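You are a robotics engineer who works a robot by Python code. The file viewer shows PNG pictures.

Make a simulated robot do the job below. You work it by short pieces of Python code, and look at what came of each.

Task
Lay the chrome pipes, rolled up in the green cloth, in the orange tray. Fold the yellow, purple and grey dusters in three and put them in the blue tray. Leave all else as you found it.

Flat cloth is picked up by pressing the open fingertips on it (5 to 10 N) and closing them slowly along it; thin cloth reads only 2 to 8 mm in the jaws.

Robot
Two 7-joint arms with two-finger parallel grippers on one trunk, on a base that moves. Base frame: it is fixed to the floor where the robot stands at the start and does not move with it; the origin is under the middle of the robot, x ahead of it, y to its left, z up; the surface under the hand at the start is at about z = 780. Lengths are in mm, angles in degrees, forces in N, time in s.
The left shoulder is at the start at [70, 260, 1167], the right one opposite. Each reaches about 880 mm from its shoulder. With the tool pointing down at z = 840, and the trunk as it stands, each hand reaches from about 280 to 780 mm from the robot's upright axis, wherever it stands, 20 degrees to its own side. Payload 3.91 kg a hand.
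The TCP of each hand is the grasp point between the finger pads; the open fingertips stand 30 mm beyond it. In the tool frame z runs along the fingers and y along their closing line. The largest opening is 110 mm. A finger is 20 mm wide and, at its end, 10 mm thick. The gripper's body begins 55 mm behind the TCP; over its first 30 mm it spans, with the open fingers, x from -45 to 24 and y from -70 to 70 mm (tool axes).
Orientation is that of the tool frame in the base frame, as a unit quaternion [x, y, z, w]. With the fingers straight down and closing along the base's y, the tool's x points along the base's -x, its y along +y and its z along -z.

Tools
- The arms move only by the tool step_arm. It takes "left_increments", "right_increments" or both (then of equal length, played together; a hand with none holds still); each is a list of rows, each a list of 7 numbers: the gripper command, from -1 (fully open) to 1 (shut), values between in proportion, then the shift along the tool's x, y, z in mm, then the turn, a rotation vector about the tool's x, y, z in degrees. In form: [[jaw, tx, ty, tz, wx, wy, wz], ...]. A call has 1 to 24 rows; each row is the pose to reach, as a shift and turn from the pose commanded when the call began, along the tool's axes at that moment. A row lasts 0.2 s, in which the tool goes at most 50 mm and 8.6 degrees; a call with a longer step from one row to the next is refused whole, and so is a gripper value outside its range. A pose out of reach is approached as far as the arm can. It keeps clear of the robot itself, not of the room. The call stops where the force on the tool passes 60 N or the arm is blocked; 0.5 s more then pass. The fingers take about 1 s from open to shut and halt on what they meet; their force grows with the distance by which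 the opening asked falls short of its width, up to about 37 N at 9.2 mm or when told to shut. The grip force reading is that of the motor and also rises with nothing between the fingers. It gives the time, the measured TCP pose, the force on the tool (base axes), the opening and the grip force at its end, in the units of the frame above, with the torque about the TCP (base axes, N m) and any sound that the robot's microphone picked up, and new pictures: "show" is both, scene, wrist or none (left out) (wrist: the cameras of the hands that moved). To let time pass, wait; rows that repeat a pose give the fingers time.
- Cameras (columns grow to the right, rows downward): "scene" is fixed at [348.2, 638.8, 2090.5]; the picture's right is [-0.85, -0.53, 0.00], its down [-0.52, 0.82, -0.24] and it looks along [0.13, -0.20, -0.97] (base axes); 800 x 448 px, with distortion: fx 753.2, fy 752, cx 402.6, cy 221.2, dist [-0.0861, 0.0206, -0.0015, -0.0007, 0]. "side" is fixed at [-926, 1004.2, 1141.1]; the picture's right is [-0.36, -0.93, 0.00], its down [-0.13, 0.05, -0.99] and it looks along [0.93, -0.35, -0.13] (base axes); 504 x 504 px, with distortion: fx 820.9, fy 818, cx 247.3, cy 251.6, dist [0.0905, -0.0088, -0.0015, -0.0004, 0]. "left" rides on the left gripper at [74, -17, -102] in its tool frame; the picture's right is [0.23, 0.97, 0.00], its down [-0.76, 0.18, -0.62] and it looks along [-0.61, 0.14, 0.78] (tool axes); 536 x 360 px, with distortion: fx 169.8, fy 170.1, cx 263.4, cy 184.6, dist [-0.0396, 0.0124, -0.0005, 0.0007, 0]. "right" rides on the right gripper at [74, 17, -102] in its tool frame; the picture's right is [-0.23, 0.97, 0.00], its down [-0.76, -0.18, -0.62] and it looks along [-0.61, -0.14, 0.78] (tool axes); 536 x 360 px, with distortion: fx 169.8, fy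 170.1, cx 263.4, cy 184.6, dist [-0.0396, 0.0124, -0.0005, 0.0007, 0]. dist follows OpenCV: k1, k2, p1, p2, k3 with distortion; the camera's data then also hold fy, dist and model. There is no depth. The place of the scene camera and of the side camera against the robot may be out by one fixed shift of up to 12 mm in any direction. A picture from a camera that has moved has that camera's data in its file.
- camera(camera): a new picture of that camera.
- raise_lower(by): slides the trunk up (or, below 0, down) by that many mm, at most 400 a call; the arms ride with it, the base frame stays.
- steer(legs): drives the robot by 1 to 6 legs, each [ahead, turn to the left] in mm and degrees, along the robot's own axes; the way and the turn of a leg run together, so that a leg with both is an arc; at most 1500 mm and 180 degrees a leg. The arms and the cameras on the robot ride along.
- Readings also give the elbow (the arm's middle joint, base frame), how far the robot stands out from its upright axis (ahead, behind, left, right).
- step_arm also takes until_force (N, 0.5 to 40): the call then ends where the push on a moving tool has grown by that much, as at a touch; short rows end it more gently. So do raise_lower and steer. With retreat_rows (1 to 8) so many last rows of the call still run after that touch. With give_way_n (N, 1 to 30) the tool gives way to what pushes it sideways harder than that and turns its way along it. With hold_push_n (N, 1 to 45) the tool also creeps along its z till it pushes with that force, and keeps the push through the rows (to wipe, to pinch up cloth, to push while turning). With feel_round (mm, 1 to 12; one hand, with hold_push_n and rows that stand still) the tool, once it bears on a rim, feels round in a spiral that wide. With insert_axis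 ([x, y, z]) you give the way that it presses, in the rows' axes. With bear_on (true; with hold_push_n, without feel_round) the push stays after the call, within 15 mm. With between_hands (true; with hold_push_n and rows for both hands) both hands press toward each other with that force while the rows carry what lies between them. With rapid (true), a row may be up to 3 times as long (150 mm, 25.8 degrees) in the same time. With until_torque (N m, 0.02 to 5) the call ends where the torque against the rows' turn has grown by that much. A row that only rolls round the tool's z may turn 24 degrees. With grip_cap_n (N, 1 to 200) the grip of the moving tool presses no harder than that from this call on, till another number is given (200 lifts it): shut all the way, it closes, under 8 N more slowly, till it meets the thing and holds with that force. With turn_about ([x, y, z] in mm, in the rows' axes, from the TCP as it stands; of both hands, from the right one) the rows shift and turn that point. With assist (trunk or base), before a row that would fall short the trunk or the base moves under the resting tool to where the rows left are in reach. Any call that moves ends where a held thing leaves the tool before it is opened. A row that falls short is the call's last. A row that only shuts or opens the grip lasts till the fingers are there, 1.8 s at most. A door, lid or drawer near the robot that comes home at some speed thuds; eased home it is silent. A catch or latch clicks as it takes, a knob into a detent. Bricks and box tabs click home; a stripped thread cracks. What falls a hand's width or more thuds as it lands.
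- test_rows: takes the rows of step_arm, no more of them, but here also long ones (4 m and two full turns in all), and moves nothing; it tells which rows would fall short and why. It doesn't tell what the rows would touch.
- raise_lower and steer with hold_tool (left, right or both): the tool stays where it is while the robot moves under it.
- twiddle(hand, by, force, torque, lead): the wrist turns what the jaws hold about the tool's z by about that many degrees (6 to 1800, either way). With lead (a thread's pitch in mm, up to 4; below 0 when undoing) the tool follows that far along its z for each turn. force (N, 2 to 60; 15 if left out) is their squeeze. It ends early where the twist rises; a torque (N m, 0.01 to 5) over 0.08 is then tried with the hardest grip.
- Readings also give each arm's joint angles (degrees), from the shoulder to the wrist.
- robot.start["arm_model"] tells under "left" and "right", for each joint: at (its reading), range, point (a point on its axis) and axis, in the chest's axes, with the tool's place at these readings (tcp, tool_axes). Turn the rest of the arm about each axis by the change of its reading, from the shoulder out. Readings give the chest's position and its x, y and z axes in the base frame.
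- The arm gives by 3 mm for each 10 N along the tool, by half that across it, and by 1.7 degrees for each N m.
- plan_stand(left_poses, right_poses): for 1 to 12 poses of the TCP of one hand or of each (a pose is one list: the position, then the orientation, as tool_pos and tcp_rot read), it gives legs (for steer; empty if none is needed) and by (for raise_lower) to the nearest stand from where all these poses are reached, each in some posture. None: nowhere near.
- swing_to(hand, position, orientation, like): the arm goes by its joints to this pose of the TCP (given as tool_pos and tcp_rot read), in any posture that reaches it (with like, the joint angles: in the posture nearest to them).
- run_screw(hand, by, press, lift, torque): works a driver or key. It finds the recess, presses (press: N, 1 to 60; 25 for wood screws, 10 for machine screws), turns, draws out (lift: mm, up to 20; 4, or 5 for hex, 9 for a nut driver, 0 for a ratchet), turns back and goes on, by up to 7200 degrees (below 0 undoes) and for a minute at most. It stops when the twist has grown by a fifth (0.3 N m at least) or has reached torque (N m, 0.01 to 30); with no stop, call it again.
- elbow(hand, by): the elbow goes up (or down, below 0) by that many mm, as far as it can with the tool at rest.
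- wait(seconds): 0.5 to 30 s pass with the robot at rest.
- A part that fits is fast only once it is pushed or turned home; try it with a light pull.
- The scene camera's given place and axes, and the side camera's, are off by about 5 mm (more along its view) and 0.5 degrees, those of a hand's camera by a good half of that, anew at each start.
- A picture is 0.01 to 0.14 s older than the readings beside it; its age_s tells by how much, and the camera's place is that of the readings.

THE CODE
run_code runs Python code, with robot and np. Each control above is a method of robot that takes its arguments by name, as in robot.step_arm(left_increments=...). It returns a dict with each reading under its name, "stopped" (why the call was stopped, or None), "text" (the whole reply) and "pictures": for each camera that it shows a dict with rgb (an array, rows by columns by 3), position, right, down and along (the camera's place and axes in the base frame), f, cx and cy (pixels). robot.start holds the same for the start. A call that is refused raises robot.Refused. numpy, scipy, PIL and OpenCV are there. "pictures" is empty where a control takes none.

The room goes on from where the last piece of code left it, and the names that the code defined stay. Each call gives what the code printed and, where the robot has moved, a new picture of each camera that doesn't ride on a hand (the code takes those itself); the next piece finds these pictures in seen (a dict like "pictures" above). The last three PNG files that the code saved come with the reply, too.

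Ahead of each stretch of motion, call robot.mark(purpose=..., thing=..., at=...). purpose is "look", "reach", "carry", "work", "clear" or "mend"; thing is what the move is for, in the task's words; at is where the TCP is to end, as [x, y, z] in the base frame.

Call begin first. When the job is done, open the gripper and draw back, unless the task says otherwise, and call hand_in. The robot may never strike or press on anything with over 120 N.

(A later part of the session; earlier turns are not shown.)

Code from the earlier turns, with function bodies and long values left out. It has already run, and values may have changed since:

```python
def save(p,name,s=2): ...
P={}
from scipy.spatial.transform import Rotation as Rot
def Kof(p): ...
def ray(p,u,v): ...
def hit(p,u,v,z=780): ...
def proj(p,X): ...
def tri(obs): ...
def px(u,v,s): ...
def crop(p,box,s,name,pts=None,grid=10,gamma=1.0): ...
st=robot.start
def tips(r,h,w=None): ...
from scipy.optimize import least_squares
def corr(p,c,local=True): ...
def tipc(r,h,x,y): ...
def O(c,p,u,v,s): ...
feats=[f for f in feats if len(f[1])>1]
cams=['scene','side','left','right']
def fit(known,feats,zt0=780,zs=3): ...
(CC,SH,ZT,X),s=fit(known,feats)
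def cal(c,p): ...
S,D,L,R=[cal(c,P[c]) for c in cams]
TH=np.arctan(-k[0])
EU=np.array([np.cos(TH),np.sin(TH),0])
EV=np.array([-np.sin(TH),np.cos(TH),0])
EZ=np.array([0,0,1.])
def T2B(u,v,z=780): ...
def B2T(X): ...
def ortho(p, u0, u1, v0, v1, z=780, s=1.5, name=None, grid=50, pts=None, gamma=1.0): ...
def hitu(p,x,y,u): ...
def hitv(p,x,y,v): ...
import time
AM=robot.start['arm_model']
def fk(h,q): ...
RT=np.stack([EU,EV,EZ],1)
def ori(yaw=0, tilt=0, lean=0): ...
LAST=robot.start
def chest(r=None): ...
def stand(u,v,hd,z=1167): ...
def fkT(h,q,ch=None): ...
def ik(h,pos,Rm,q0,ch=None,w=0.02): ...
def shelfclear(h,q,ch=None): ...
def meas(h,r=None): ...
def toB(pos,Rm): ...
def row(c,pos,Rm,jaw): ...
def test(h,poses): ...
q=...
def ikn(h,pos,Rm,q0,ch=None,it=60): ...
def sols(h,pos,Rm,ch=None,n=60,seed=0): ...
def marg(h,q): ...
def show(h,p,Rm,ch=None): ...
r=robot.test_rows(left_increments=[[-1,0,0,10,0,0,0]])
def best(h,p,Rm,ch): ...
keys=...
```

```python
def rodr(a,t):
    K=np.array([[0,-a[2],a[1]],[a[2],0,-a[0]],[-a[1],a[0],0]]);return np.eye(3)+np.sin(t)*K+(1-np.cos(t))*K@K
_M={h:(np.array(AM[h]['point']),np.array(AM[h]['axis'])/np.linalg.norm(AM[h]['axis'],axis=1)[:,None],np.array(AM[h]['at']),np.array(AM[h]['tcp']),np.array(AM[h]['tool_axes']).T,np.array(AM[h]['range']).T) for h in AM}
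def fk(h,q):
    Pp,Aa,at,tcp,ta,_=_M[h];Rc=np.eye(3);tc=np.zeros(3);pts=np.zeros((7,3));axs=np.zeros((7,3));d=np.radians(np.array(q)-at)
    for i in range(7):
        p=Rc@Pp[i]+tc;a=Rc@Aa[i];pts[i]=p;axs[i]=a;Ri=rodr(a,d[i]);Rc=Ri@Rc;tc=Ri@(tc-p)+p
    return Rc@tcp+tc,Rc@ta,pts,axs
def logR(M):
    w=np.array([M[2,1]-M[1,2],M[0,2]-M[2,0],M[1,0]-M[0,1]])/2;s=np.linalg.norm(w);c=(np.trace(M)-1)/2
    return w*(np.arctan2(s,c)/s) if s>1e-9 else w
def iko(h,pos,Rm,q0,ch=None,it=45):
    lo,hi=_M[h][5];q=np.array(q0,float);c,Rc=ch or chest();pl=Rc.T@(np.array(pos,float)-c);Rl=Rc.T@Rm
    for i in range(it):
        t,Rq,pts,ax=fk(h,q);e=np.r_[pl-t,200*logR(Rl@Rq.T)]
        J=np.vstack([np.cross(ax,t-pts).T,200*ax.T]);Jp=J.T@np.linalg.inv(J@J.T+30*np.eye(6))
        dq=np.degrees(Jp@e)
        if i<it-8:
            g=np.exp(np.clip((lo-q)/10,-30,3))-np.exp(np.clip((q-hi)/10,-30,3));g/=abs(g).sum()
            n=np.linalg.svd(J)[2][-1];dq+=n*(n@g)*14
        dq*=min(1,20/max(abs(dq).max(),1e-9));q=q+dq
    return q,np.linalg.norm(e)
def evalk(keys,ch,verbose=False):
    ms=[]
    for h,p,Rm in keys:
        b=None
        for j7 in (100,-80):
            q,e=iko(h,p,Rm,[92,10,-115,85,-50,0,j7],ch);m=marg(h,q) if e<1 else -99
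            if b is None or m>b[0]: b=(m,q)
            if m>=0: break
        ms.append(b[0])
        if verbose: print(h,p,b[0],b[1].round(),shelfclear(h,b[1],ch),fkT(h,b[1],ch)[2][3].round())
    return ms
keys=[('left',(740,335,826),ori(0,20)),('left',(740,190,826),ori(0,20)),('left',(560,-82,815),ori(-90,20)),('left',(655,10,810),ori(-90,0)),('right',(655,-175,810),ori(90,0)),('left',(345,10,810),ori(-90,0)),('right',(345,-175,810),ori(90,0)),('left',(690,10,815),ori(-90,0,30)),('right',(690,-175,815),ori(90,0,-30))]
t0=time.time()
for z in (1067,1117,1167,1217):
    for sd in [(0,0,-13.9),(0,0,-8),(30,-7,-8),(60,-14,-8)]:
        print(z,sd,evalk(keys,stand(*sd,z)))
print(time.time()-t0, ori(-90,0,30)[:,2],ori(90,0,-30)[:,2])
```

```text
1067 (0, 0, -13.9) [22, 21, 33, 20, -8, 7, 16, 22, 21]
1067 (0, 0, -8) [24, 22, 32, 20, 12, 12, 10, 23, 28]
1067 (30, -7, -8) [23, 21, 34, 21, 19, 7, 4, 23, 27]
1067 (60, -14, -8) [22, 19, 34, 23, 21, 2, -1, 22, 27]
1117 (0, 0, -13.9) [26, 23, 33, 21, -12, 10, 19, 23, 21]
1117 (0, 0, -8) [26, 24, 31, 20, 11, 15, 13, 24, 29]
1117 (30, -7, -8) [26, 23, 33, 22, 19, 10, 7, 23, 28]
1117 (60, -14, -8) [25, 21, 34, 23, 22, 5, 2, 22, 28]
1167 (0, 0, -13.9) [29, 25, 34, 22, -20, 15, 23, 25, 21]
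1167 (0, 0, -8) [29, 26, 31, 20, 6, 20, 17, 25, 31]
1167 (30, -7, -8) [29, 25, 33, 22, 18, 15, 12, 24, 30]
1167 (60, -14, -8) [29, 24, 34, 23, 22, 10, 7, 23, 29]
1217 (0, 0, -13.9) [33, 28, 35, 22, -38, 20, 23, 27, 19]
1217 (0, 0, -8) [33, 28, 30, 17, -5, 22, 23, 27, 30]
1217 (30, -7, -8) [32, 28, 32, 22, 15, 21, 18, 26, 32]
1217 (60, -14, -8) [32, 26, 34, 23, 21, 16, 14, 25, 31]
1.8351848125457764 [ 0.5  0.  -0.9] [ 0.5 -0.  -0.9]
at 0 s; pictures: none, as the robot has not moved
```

```python
from scipy.ndimage import gaussian_filter1d
R0=np.diag([-1.,1,-1])
def toE(Rm,near=None):
    a=Rot.from_matrix(Rm@R0).as_euler('ZXY',degrees=True);y=a[0]
    if near is not None: y+=360*round((near-y)/360)
    return np.array([y,-a[2],a[1]])
CMD={}
def sync(h,w=None):
    p,Rm=meas(h);old=CMD.get(h)
    CMD[h]=np.r_[p,toE(Rm,None if old is None else old[3]),(110 if old is None else old[6]) if w is None else w]
sync('left');sync('right')
def W(h,base=None,**k):
    x=np.array(CMD[h] if base is None else base,float)
    for n,i in dict(u=0,v=1,z=2,yaw=3,tilt=4,lean=5,w=6).items():
        if n in k:x[i]=k[n]
        if 'd'+n in k:x[i]+=k['d'+n]
    return x
def plan(paths,speeds=200,rate=38,sig=0.11,dur=None):
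    hs=list(paths);n=len(paths[hs[0]]);sp=np.broadcast_to(speeds,(n,))
    A={h:np.vstack([CMD[h]]+[np.array(w,float) for w in paths[h]]) for h in hs};ts=[0]
    for i in range(n):
        d=0.02
        for h in hs:
            a,b=A[h][i],A[h][i+1]
            ang=np.degrees(np.linalg.norm(logR(ori(*a[3:6]).T@ori(*b[3:6]))));ang=max(ang,abs(b[3]-a[3]))
            d=max(d,np.linalg.norm(b[:3]-a[:3])/sp[i],ang/rate)
        if dur is not None and dur[i]: d=max(d,dur[i])
        ts.append(ts[-1]+d)
    pad=1.6*sig;Tt=ts[-1]+2*pad;N=int(np.ceil(Tt/.2-.15));tt=np.linspace(-pad,ts[-1]+pad,N*20+1);out={}
    for h in hs:
        Y=np.stack([np.interp(tt,ts,A[h][:,j]) for j in range(7)],1)
        if sig>0:
            Ys=gaussian_filter1d(Y,sig/(tt[1]-tt[0]),axis=0,mode='nearest');Ys[:,6]=Y[:,6];Y=Ys
        Y=Y[20::20].copy();Y[-1]=A[h][-1];out[h]=Y
    return out
def mkrows(h,Y):
    c=(CMD[h][:3],ori(*CMD[h][3:6]));return [row(c,y[:3],ori(*y[3:6]),np.clip(1-2*y[6]/110,-1,1)) for y in Y]
def status(hs=('left','right')):
    for h in hs:
        p,Rm=meas(h);q=np.array(LAST[h+'_joint angles'])
        print(h,'at',p,toE(Rm,CMD[h][3]),'w',LAST[h+'_grip_width'],'gf',LAST[h+'_grip_force'],'F',RT.T@np.array(LAST[h+'_contact_force']),'q',q.round().astype(int).tolist(),'shelf',shelfclear(h,q))
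PIC={}
def take(r):
    global LAST
    LAST=r
    for c,p in r.get('pictures',{}).items(): PIC[c]=cal(c,p)
    for k in r:
        if 'sound' in k or 'heard' in k: print('SOUND',k,r[k])
def predict(Ys):
    for h,Y in Ys.items():
        q=np.array(LAST[h+'_joint angles'],float);q2=q.copy();cl=(999,);cl2=(999,);mg=99
        for y in Y:
            q,e=ikn(h,y[:3],ori(*y[3:6]),q);q2,e2=iko(h,y[:3],ori(*y[3:6]),q2,it=14)
            cl=min(cl,shelfclear(h,q));cl2=min(cl2,shelfclear(h,q2));mg=min(mg,marg(h,q2) if e2<2 else -99)
        print(' predict',h,len(Y),'rows; shelf',cl,cl2,'margin',mg,'end q',q2.round())
def run(Ys,dry=False,quiet=False,force=False,**kw):
    n=len(next(iter(Ys.values())))
    if dry:
        predict(Ys);k=np.unique(np.linspace(0,n-1,min(n,24)).round().astype(int))
        print(' ',robot.test_rows(**{h+'_increments':mkrows(h,Y[k]) for h,Y in Ys.items()})['text']);return
    if not force:
        k=np.unique(np.linspace(0,n-1,min(n,24)).round().astype(int))
        t=robot.test_rows(**{h+'_increments':mkrows(h,Y[k]) for h,Y in Ys.items()})['text']
        if 'every row is in reach' not in t: raise RuntimeError(t)
    parts=np.array_split(np.arange(n),int(np.ceil(n/24)))
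    for k in parts:
        r=robot.step_arm(**{h+'_increments':mkrows(h,Y[k]) for h,Y in Ys.items()},**kw);take(r)
        for h,Y in Ys.items(): CMD[h]=Y[k[-1]].copy()
        if r['stopped']:
            print('STOPPED',r['stopped'])
            for h in Ys: sync(h)
            break
        if 'hold_push_n' in kw:
            for h in Ys: sync(h)
    if not quiet: status(list(Ys))
    return r
def mark(purpose,thing,at): robot.mark(purpose=purpose,thing=thing,at=[float(x) for x in RT@np.array(at[:3],float)])
def snap(*cs):
    for c in cs: PIC[c]=cal(c,robot.camera(camera=c)['pictures'][c])
    return [PIC[c] for c in cs]
def basepose():
    x,y,hd=LAST['robot x, y, heading'];b=RT.T@np.array([x,y,0]);return np.array([b[0],b[1],hd-np.degrees(TH)])
print(CMD,basepose())
ch=stand(30,-6,-8)
qL,e=iko('left',(585,215,900),ori(0,20),[92,10,-115,85,-50,0,150],ch);print(qL,e)
q0=np.array(LAST['left_joint angles'])
for s in np.linspace(0,1,8):
    q=q0+(qL-q0)*s;t,Rm,p=fkT('left',q,ch);print(t,toE(Rm),p[3],shelfclear('left',q,ch))
for p,Rm in [((665,190,824),ori(0,15)),((665,335,824),ori(0,15)),((665,190,824),ori(0,20)),((575,10,815),ori(-90,15))]:
    q,e=iko('left',p,Rm,qL,ch);print(p,q,shelfclear('left',q,ch))
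```

```text
{'left': array([427.7, 400.1, 961.8, -13.9,  -0. ,  -0.1, 110. ]), 'right': array([ 453.1,  -55. , 1003.1,  -13.8,   -0.1,    0. ,  110. ])} [  0.3   1.5 -14.1]
[ 104.8   42.2 -115.8  119.5  -68.5  -17.9  172.8] 5.152193095691011e-13
[414.  435.5 962.3] [-8.   0.1 -0.1] [ 250.5  546.8 1361.4] (230, 'j5')
[404.6 453.9 929.4] [ 6.8  3.7 -6.7] [ 201.9  591.6 1298.2] (255, 'j5')
[409.2 431.4 884. ] [ 16.    2.9 -14.5] [ 192.4  613.1 1220.6] (264, 'j5')
[430.2 377.9 846.6] [ 19.5   0.4 -20.2] [ 223.1  610.6 1151.4] (248, 'j5')
[460.5 311.9 828.6] [ 17.6  -0.5 -22.3] [ 283.8  586.4 1110.7] (214, 'j5')
[494.7 253.7 831.4] [ 11.4   2.4 -19.9] [ 356.6  544.9 1110.8] (174, 'fore')
[534.5 219.1 853.3] [  4.2   9.4 -12.3] [ 420.7  491.5 1153.5] (141, 'fore')
[585. 215. 900.] [ 0. 20.  0.] [ 457.6  431.9 1230.4] (126, 'j5')
(665, 190, 824) [  91.4   33.9 -110.9   90.6  -63.3  -12.6  154. ] (49, 'fore')
(665, 335, 824) [  92.5   51.  -113.    89.7  -58.6   -9.2  136.1] (55, 'j5')
(665, 190, 824) [  89.3   35.8 -108.2   94.4  -63.1  -20.2  154.8] (63, 'j5')
(575, 10, 815) [  91.2   19.2 -113.    93.4  -52.5    1.9   82.2] (88, 'j5')
at 0 s; pictures: none, as the robot has not moved
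```

```python
pre=(575,235,965);preR=ori(-8,10)
qL,e=iko('left',pre,preR,[92,10,-115,85,-50,0,150],ch);print(qL,e)
zs=[fkT('left',q0+(qL-q0)*s,ch)[0][2] for s in np.linspace(0,1,20)];cl=min(shelfclear('left',q0+(qL-q0)*s,ch) for s in np.linspace(0,1,20));print(min(zs),cl)
assert min(zs)>865
mark('reach','chrome pipes',pre)
take(robot.steer(legs=[[30,6]]));print(LAST['stopped'],basepose());sync('left');sync('right')
p,q=toB(pre,preR)
take(robot.swing_to(hand='left',position=p,orientation=q,like=[float(x) for x in qL]));print(LAST['text']);sync('left');sync('right');status()
L1,=snap('left');save(L1,'a.png',3)
ortho(L1,560,1000,100,520,z=799,s=3,name='b.png',grid=20)
```

```text
[ 119.6   43.3 -123.1  116.8  -66.5    4.2  160.3] 4.84078909727125e-13
863.7416967257443 (102, 'j5')
Traceback (most recent call last):
  File "code12", line 5, in <module>
    assert min(zs)>865
           ^^^^^^^^^^^
AssertionError
at 0 s; pictures: none, as the robot has not moved
```

```python
mark('reach','chrome pipes',pre)
take(robot.steer(legs=[[30,6]]));print(LAST['stopped'],basepose());sync('left');sync('right')
p,q=toB(pre,preR)
take(robot.swing_to(hand='left',position=p,orientation=q,like=[float(x) for x in qL]));print(LAST['text']);sync('left');sync('right');status()
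L1,=snap('left');save(L1,'a.png',3)
ortho(L1,560,1000,100,520,z=799,s=3,name='b.png',grid=20)
```

```text
None [27.7 -5.4 -7.5]
t: 6.4
left_tool_pos: [501.9, 367.1, 964.6]
left_tcp_rot: [-0.053, 0.995, 0.005, 0.086]
left_contact_force: [-0.3, 0.1, -0.2]
left_wrist_torque: [-0.01, -0.04, -0.01]
left_grip_width: 110.0
left_grip_force: 0.0
left_joint angles: [117.7, 43.8, -119.9, 116.2, -68.9, 4.0, 159.8]
left_elbow: [311.0, 537.0, 1288.0]
right_tool_pos: [474.1, 104.1, 1003.0]
right_tcp_rot: [-0.053, 0.999, -0.001, -0.001]
right_contact_force: [-0.1, 0.0, -0.2]
right_wrist_torque: [0.0, -0.02, -0.01]
right_grip_width: 110.0
right_grip_force: 0.1
right_joint angles: [132.5, -14.7, -128.5, 97.5, -34.9, 34.9, -154.8]
right_elbow: [391.0, -102.0, 1395.0]
trunk travel left (down, up): [-677.0, 263.0]
robot x, y, heading: [28.2, 1.4, 6.4]
stands out: [540.0, 280.0, 580.0, 330.0]
chest position: [29.7, 1.7, 1166.4]
chest axes: [[0.9945, 0.1046, 0.0], [-0.1046, 0.9945, -0.0002], [0.0, 0.0002, 1.0]]
left at [575.4 235.7 964.6] [-7.8  9.9  0. ] w 110.0 gf 0.0 F [-0.3  0.2 -0.2] q [118, 44, -120, 116, -69, 4, 160] shelf (101, 'j5')
right at [ 485.2  -12.9 1003. ] [-7.8 -0.1 -0.1] w 110.0 gf 0.1 F [-0.1  0.  -0.2] q [132, -15, -128, 98, -35, 35, -155] shelf (159, 'j5')
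at 6 s; pictures: scene, side, a.png, b.png
```

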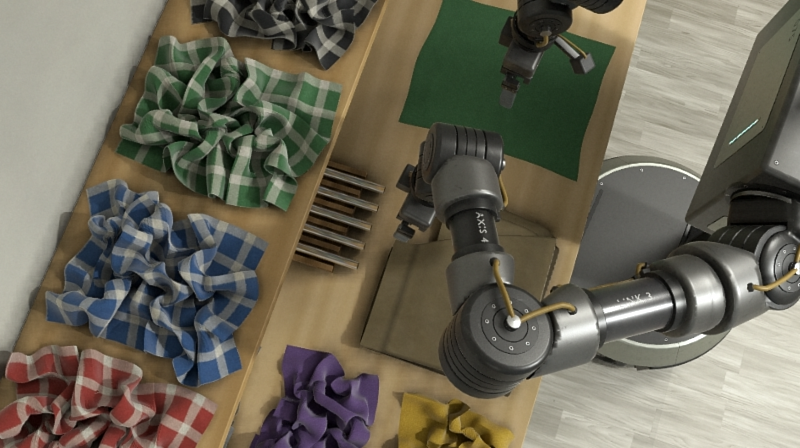

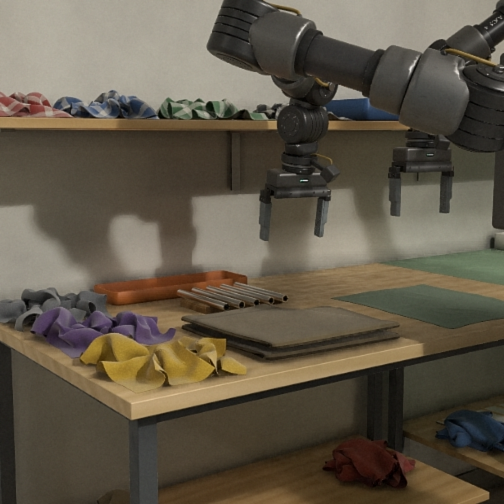

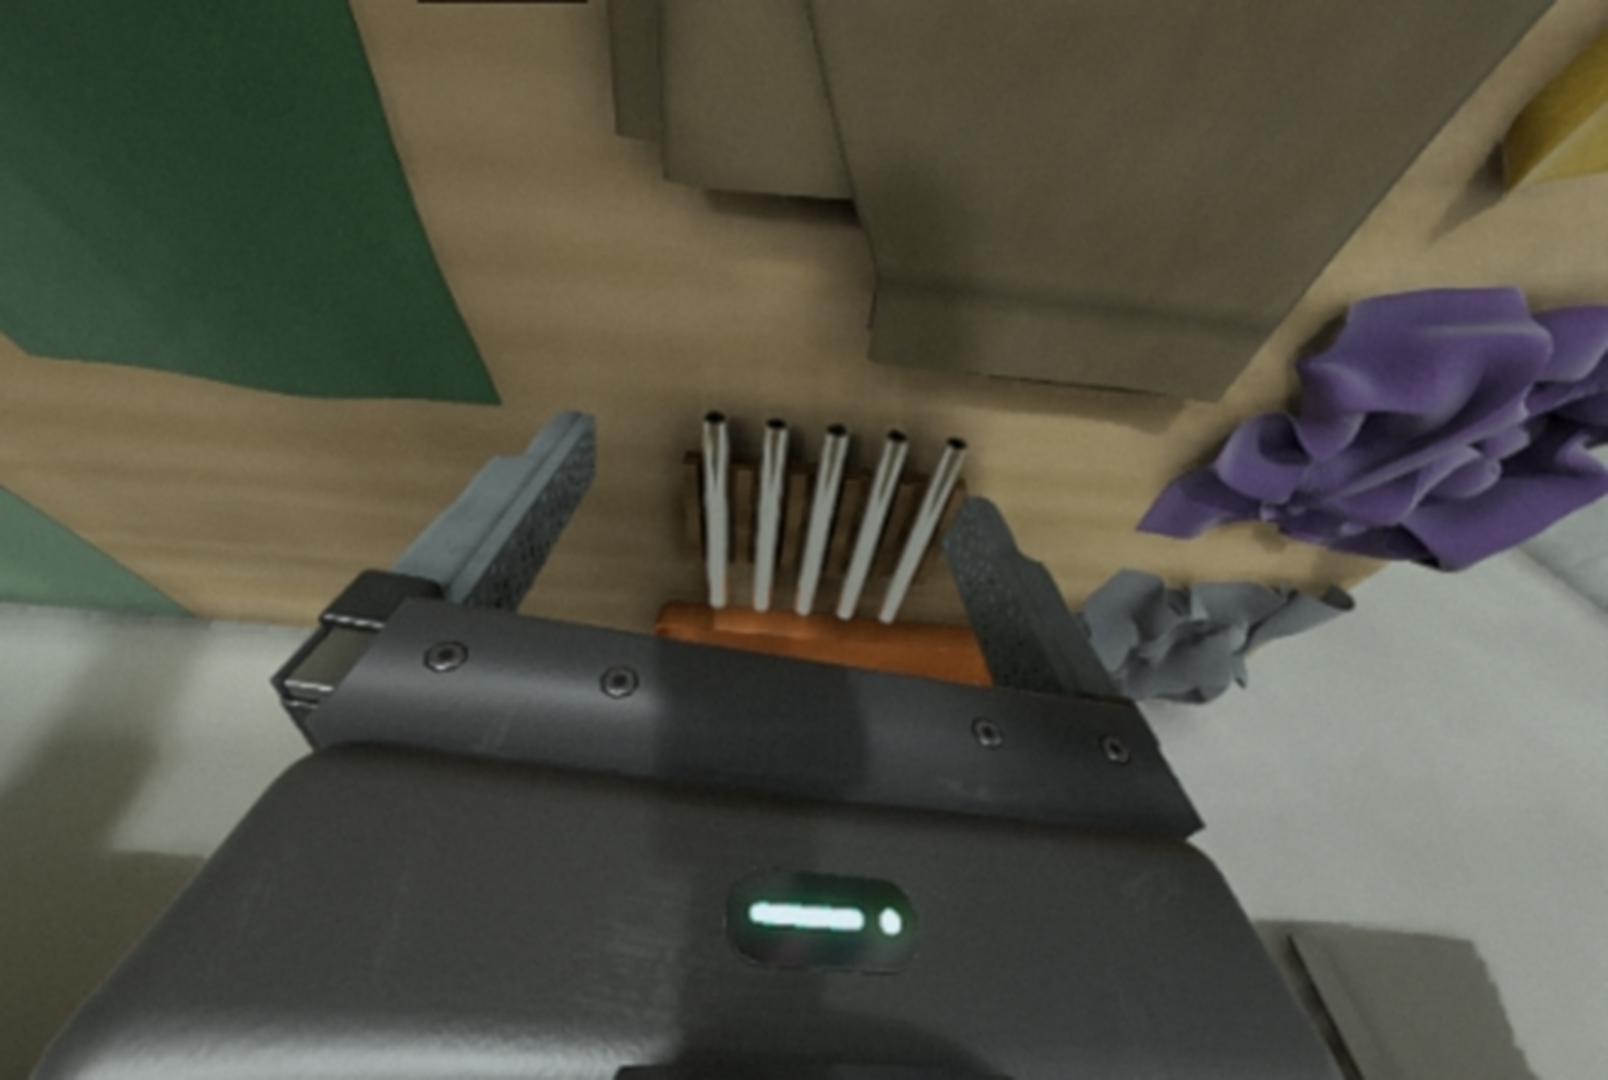

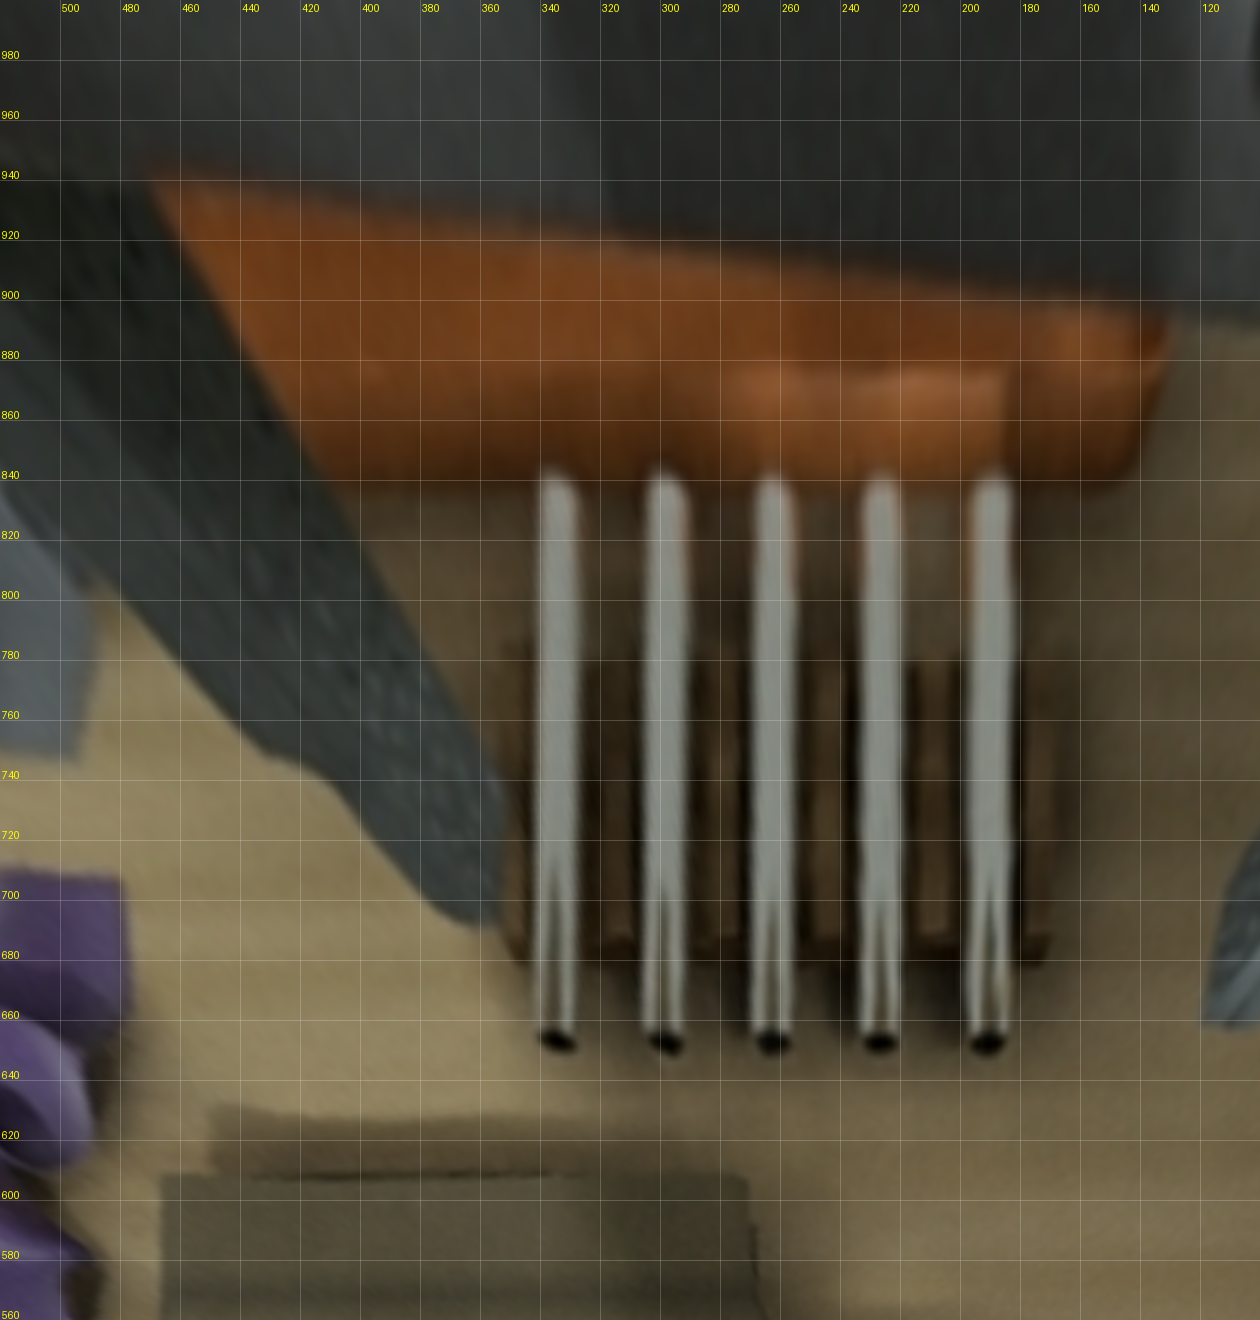

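```python
PV=[190.6,226.5,262.4,298.2,334.0]
Ys=plan({'left':[W('left',u=640,v=195,z=885,yaw=0,tilt=9,lean=0,w=27),W('left',u=657,v=PV[0],z=850,yaw=0,tilt=9,lean=0,w=27)],
         'right':[W('right',u=535,v=-290,z=950,yaw=-80,tilt=0,lean=0,w=70),W('right',u=550,v=-330,z=930,yaw=-90,tilt=0,lean=0,w=60)]})
run(Ys,dry=True)
mark('reach','chrome pipes',Ys['left'][-1])
run(Ys)
L2,=snap('left');crop(L2,(180,80,340,240),8,'a.png',proj(L2,[T2B(652.5,v,799) for v in PV]))
ortho(L2,600,860,130,370,z=799,s=5,name='b.png',grid=10)
```

```text
predict left 13 rows; shelf (34, 'j5') (31, 'j5') margin 11 end q [  97.   32. -116.   89.  -65.   -2.  155.]
 predict right 13 rows; shelf (95, 'j5') (95, 'j5') margin 11 end q [ 112.   26. -125.   95.  -63.   18. -121.]
  every row is in reach
left at [656.5 189.8 850.1] [-0.5  9.1 -0. ] w 27.3 gf 0.0 F [0.  0.  0.2] q [98, 31, -118, 90, -63, -1, 156] shelf (33, 'j5')
right at [ 550.1 -331.   929.5] [-90.    0.2  -0. ] w 61.1 gf 0.0 F [ 0.3 -0.3  0. ] q [112, 26, -126, 95, -63, 18, -121] shelf (95, 'j5')
at 10 s; pictures: scene, side, a.png, b.png
```

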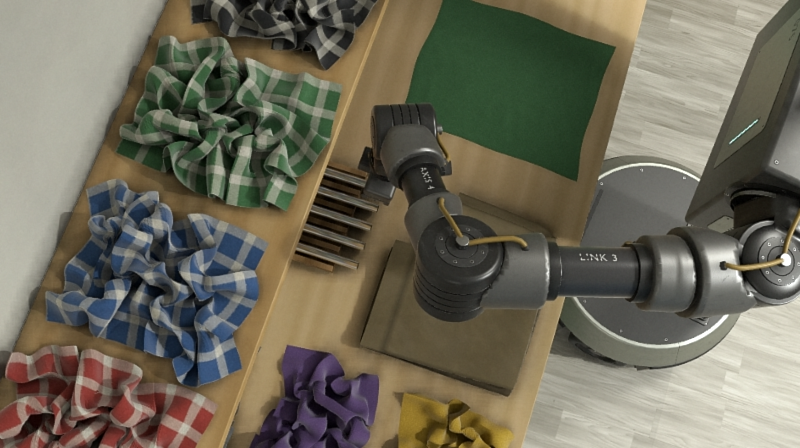

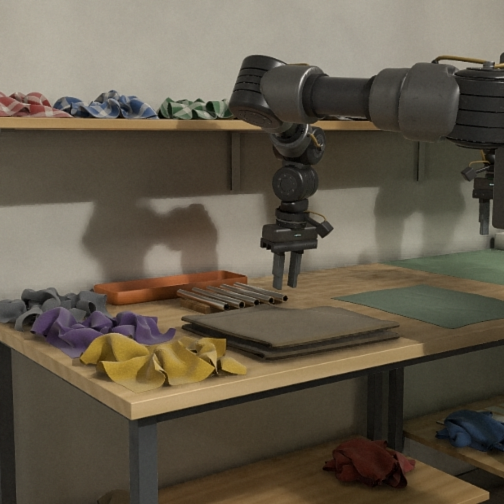

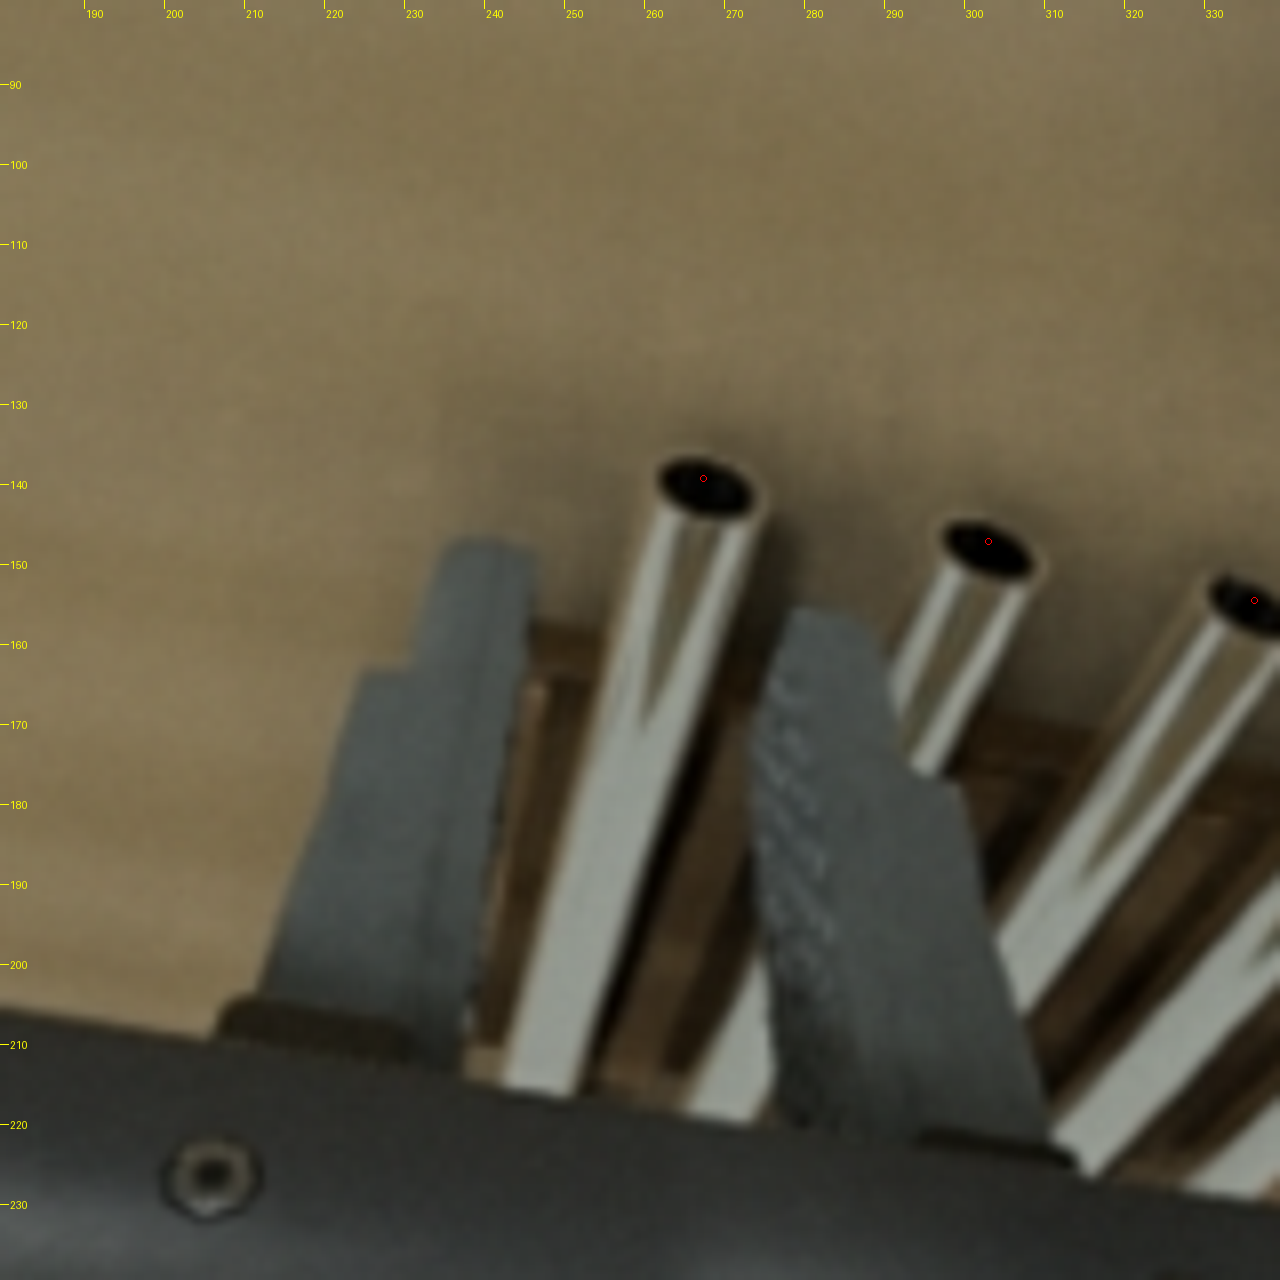

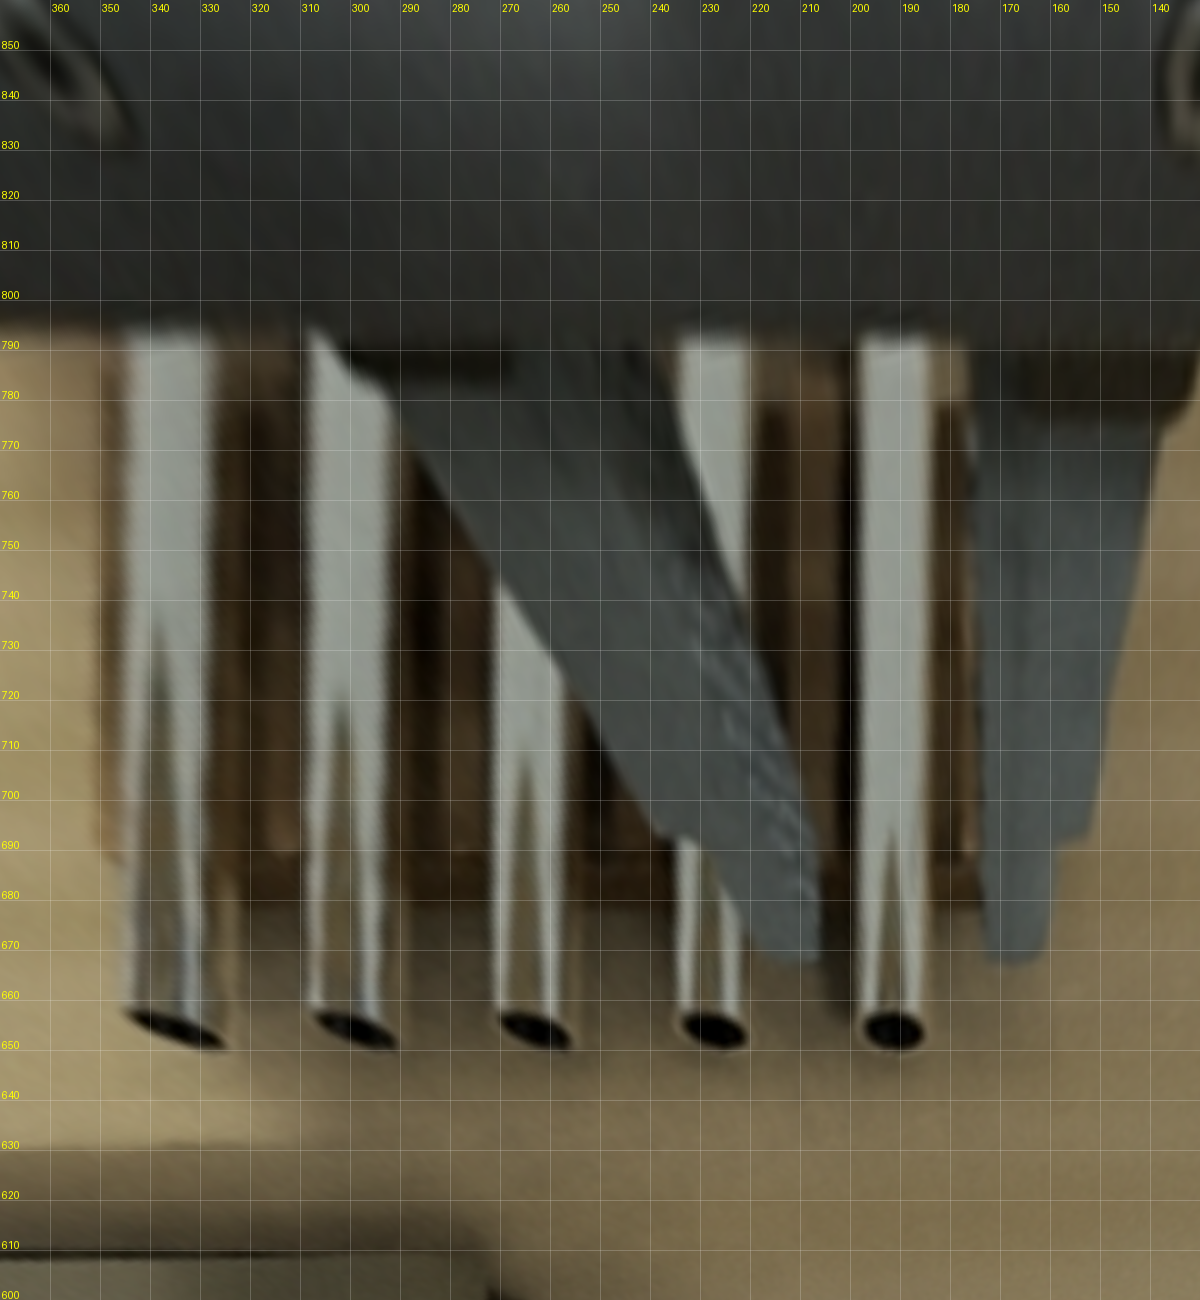

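```python
print(proj(L2,[tipc(LAST,'left',10,-13.65),tipc(LAST,'left',10,13.65),tipc(LAST,'left',10,-22.65),tipc(LAST,'left',10,22.65)]))
print(B2T(tri([(L2,267.7,140.4),(L1,*px(714,417,3)),(D,285,297.7),(R,*px(1262,435,3))])[0]))
TI=9;zt=ori(0,TI)[:,2]
PV=[191.2,227.0,262.8,298.6,334.5]
def pipe_tcp(P,yaw): return np.array(P,float)-ori(yaw,TI)[:,2]*26.0
g=pipe_tcp((666.5,PV[0],799),0);print(g)
mark('reach','chrome pipes',g)
G=W('left',u=g[0],v=g[1],z=g[2],yaw=0,tilt=TI,lean=0,w=27)
run(plan({'left':[G]},speeds=60))
def grip(ws,**kw):
    r=robot.step_arm(**{h+'_increments':[[float(np.clip(1-2*w/110,-1,1)),0,0,0,0,0,0]] for h,w in ws.items()},**kw);take(r)
    for h,w in ws.items(): CMD[h][6]=w
    if r['stopped']: print('STOPPED',r['stopped'])
    status(list(ws));return r
grip({'left':0})
print(LAST['left_wrist_torque'])
mark('carry','chrome pipes',g+[0,0,20])
run(plan({'left':[W('left',dz=12,du=-3),W('left',dz=22,du=-20,dv=-12)]},speeds=70));print(LAST['left_wrist_torque'])
L3,D3=snap('left','side');crop(L3,(180,80,340,240),6,'a.png');crop(D3,(200,250,330,320),10,'b.png')
```

```text
[[251.  147.6]
 [281.6 154.1]
 [240.6 145.3]
 [291.3 156.2]]
[652.5 191.6 799.6]
[662.4 191.2 824.7]
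left at [662.7 190.4 825.1] [-0.4  9.2 -0.1] w 27.3 gf 0.1 F [-0.2 -0.   0.2] q [96, 31, -118, 87, -61, -2, 154] shelf (37, 'j5')
left at [662.5 190.6 824.8] [-0.2  9.1 -0.1] w 14.0 gf 37.1 F [-0.2  0.1  0.3] q [95, 31, -118, 87, -61, -2, 154] shelf (37, 'fore')
[-0.03, -0.04, 0.01]
left at [641.9 178.1 847.5] [-0.2  9.1 -0.1] w 14.0 gf 37.3 F [ 0.   0.2 -0.6] q [98, 31, -116, 93, -64, -3, 159] shelf (45, 'j5')
[-0.05, 0.06, -0.01]
at 13 s; pictures: scene, side, a.png, b.png
```

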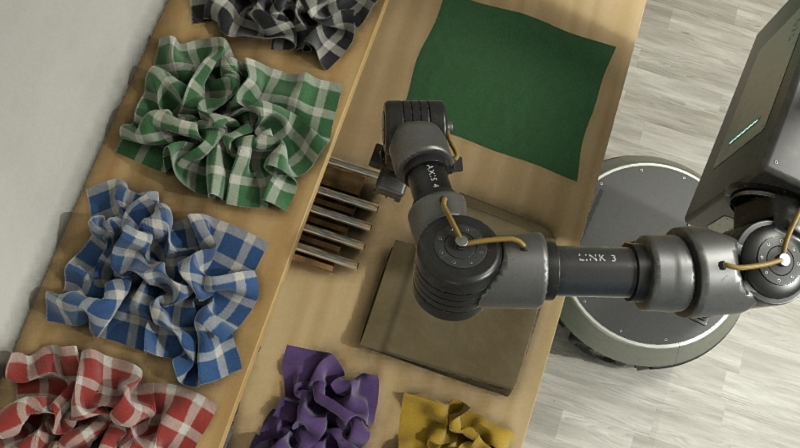

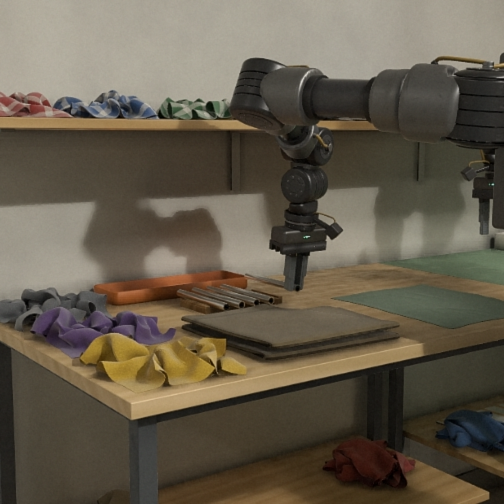

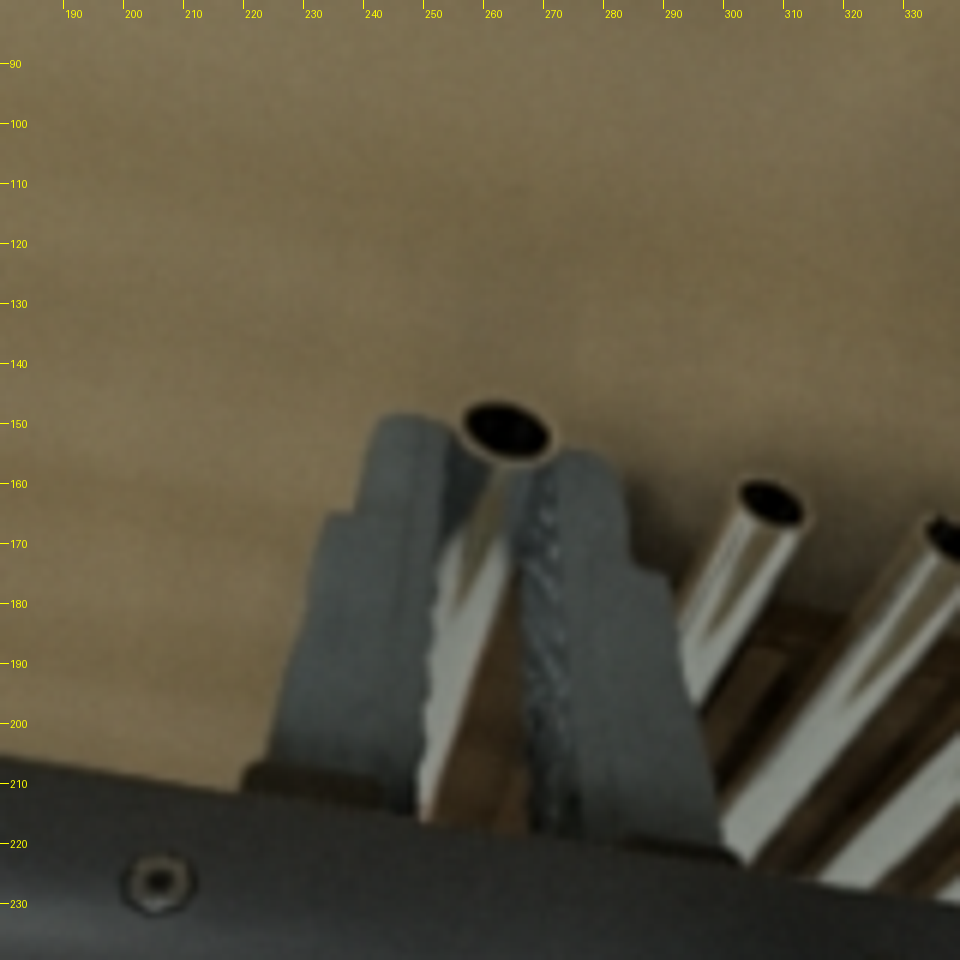

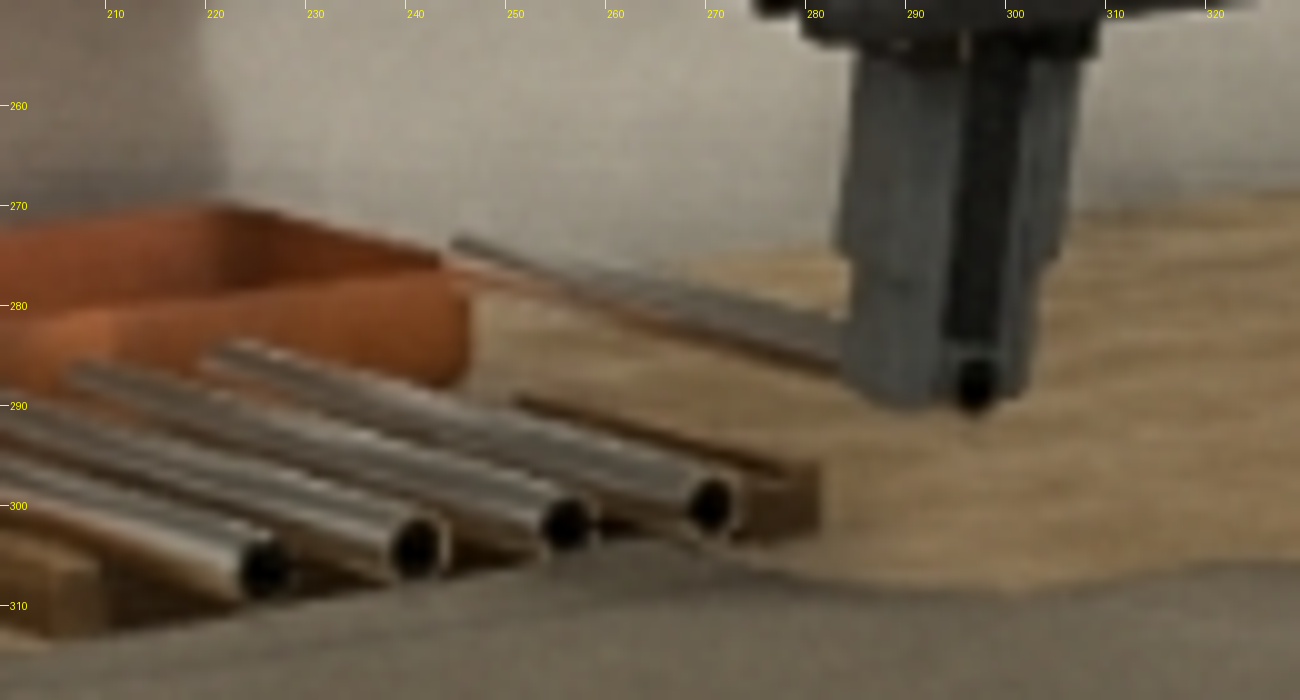

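```python
def raw(c,p):
    # undo cal
    q=dict(p);pos=np.array(p['position'])-(SH if c in('scene','side') else 0)
    B2=np.stack([p['right'],p['down'],p['along']],1);B=B2@Rot.from_rotvec(np.radians(CC[c][3:6])).as_matrix().T
    q['position']=pos-B@CC[c][:3];q['right'],q['down'],q['along']=B.T;return q
S0,D0,L0,Rr0=[P[c] for c in cams];L1r,L2r,L3r=[raw('left',p) for p in (L1,L2,L3)]
def toolcam(h):
    p=P[h];Rm=Rot.from_quat(st[h+'_tcp_rot']).as_matrix();t=np.array(st[h+'_tool_pos']);q=dict(p)
    q['position']=Rm.T@(p['position']-t)
    for k in('right','down','along'):q[k]=Rm.T@p[k]
    return q
TC={h:toolcam(h) for h in('left','right')};print(TC['left']['position'],TC['right']['position'])
# (cam, feature, side, half opening, pixel)
sym=[('left',0,-1,0,px(446,656,3)),('left',0,1,0,px(1115,749,3)),('left',1,-1,0,px(619,681,3)),('left',1,1,0,px(987,732,3)),
('right',0,1,0,px(1121,647,3)),('right',0,-1,0,px(461,740,3)),('right',1,1,0,px(951,673,3)),('right',1,-1,0,px(587,724,3)),
('left',2,-1,13.65,(224.7,163.2)),('left',2,1,13.65,(299.3,177.3)),('left',2,-1,7,(234,165)),('left',2,1,7,(290.7,175.2)),
('left',2,-1,55,px(497,457,3)),('left',2,1,55,px(1045,563,3)),('right',2,1,55,px(1078,457,3)),('right',2,-1,55,px(538,563,3)),
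('left',3,-1,13.65,(246.3,148.3)),('left',3,1,13.65,(278.3,155)),('left',3,-1,55,px(596,417,3)),('left',3,1,55,px(968,495,3)),('right',3,1,55,px(981,417,3)),('right',3,-1,55,px(612,497,3))]
known=[('side',D0,tipc(st,'left',0,59.5),(234.6,257.6)),('side',D0,tipc(st,'left',0,-59.5),(302.3,253.9)),
('side',D0,tipc(st,'right',0,59.5),(420.4,215.0)),('side',D0,tipc(st,'right',0,-59.5),(472.7,212.7)),
('scene',S0,tipc(st,'right',-10,64),(521.7,83.5)),('scene',S0,tipc(st,'right',10,64),(532.5,89.6))]
for i,(a,b) in {0:((499,403),None),2:((30,353),None)}.items(): feats[i][1].append(O('left',L1r,*a,3))
for i,a,b in [(3,(714,417),(267.7,140.4)),(4,(775,424),(303,148.3)),(5,(836,431),None),(6,(896,437),None),(7,(956,444),None)]:
    feats[i][1].append(O('left',L1r,*a,3))
    if b: feats[i][1].append(('left',L2r,b))
feats[11][1].append(O('left',L1r,869,357,3));feats[8][1].append(O('left',L1r,1217,402,3))
def fit2(zt0=780,zs=2):
    X0=[tri([(p,*uv) for c,p,uv in o])[0] for t,o in feats]
    def unpack(x): return {c:x[6*i:6*i+6] for i,c in enumerate(cams)},x[24:27],x[27],x[28:40].reshape(4,3),x[40:].reshape(-1,3)
    def cc(c,p,C,sh):
        q=corr(p,C[c])
        if c in('scene','side'): q['position']=q['position']+sh
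        return q
    def res(x):
        C,sh,zt,F,X=unpack(x);r=[]
        for c in cams:
            k=1 if c in('scene','side') else .55
            r+=list(C[c][:3]/(np.array([4,4,7])*k))+list(C[c][3:]/(.4*k))
        r+=list(sh/6)+[(zt-zt0)/zs]+list((F[3]-[10,0,30])/[1,.7,.7])+[(F[2][0]-10)/1]
        tc={h:corr(TC[h],C[h]) for h in TC}
        for c,f,sg,hw,uv in sym: r+=list((proj(tc[c],[F[f][0],sg*(F[f][1]+hw),F[f][2]])[0]-uv)/.7)
        for c,p,Xk,uv in known: r+=list((proj(cc(c,p,C,sh),Xk)[0]-uv)/.7)
        for (t,o),Xi in zip(feats,X):
            for c,p,uv in o: r+=list((proj(cc(c,p,C,sh),Xi)[0]-uv)/.8)
            if t: r.append((Xi[2]-zt)/1.)
        return np.array(r)
    s=least_squares(res,np.r_[np.zeros(27),zt0,[24,45,-60,24,22,-60,10,13,0,10,0,30],np.ravel(X0)],loss='soft_l1')
    return unpack(s.x),s
(C2,SH2,ZT,F,X),s=fit2()
np.set_printoptions(precision=2);print(C2,SH2,ZT,F);print(B2T(X));print(np.abs(s.fun[28:]).max(),np.sqrt((s.fun[28:]**2).mean()));np.set_printoptions(precision=1)
CC,SH=C2,SH2
S,D,L,R=[cal(c,P[c]) for c in cams]
p,Rm=meas('left');L3,D3,S3=snap('left','side','scene')
e=B2T(tri([(L3,263.9,151),(D3,297,288)])[0]);print('held end in tool',Rm.T@(e-p), 'far end',hitv(D3,244.7,276.5,p[1]),e)
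```

```text
[  73.8  -18.  -103. ] [  73.7   18.2 -102.3]
{'scene': array([-2.49, -0.45,  0.03,  0.12, -0.14,  0.24]), 'side': array([-0.45,  2.11,  0.09, -0.53,  0.3 ,  0.12]), 'left': array([ 2.84, -3.18, -2.57, -0.31,  0.07, -0.08]), 'right': array([-1.5 , -1.58, -4.13,  0.09, -0.15,  0.21])} [ 6.61  3.18 -5.25] 780.2266663129594 [[ 23.07  45.72 -63.77]
 [ 22.67  25.3  -63.43]
 [  9.49  14.54   1.15]
 [  9.56   0.58  29.79]]
[[ 669.5    55.26  779.97]
 [ 326.12   64.58  780.53]
 [ 666.96 -224.98  780.42]
 [ 651.75  193.31  799.52]
 [ 651.91  229.17  799.69]
 [ 652.69  265.82  799.24]
 [ 653.29  301.83  798.41]
 [ 652.76  337.79  799.07]
 [ 604.26  465.45  802.25]
 [ 340.15  461.83  808.14]
 [ 337.91  187.62  805.37]
 [ 603.47  274.89  802.58]
 [ 966.51 -367.81  780.05]]
2.7788590281687675 0.531079446812667
held end in tool [13.5 -0.1 24.7] far end [817.8 178.1 818.1] [632.4 178.  821. ]
at 13 s; pictures: none, as the robot has not moved
```

```python
PV=[193.0,229.0,265.2,301.3,337.3]
UC=575;VM=-23.5;VP=4.5
g=pipe_tcp((UC,VM,789.5),-90);print(g)
mark('carry','chrome pipes',g)
A=W('left',u=g[0],v=g[1],z=g[2],yaw=-90,tilt=TI,lean=0,w=0)
Ys=plan({'left':[W('left',u=590,v=20,z=850,yaw=-80),W('left',A,dz=22),W('left',A,dz=5)]},speeds=[200,160,60])
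run(Ys)
run(plan({'left':[W('left',A,dz=-3)]},speeds=10,sig=0),until_force=3)
print(LAST['left_wrist_torque'])
L4,=snap('left');save(L4,'a.png',3)
```

```text
[575.  -19.4 815.2]
left at [574.6 -20.7 820.8] [-90.1   9.2   0.1] w 14.0 gf 37.3 F [ 0.   0.1 -0.6] q [98, 8, -123, 89, -49, 8, 90] shelf (92, 'j5')
left at [574.3 -20.4 813.5] [-90.1   9.2   0.1] w 14.0 gf 37.4 F [-0.3 -0.3  2.4] q [97, 8, -123, 89, -49, 8, 90] shelf (94, 'fore')
[-0.09, -0.02, 0.0]
at 18 s; pictures: scene, side, a.png
```

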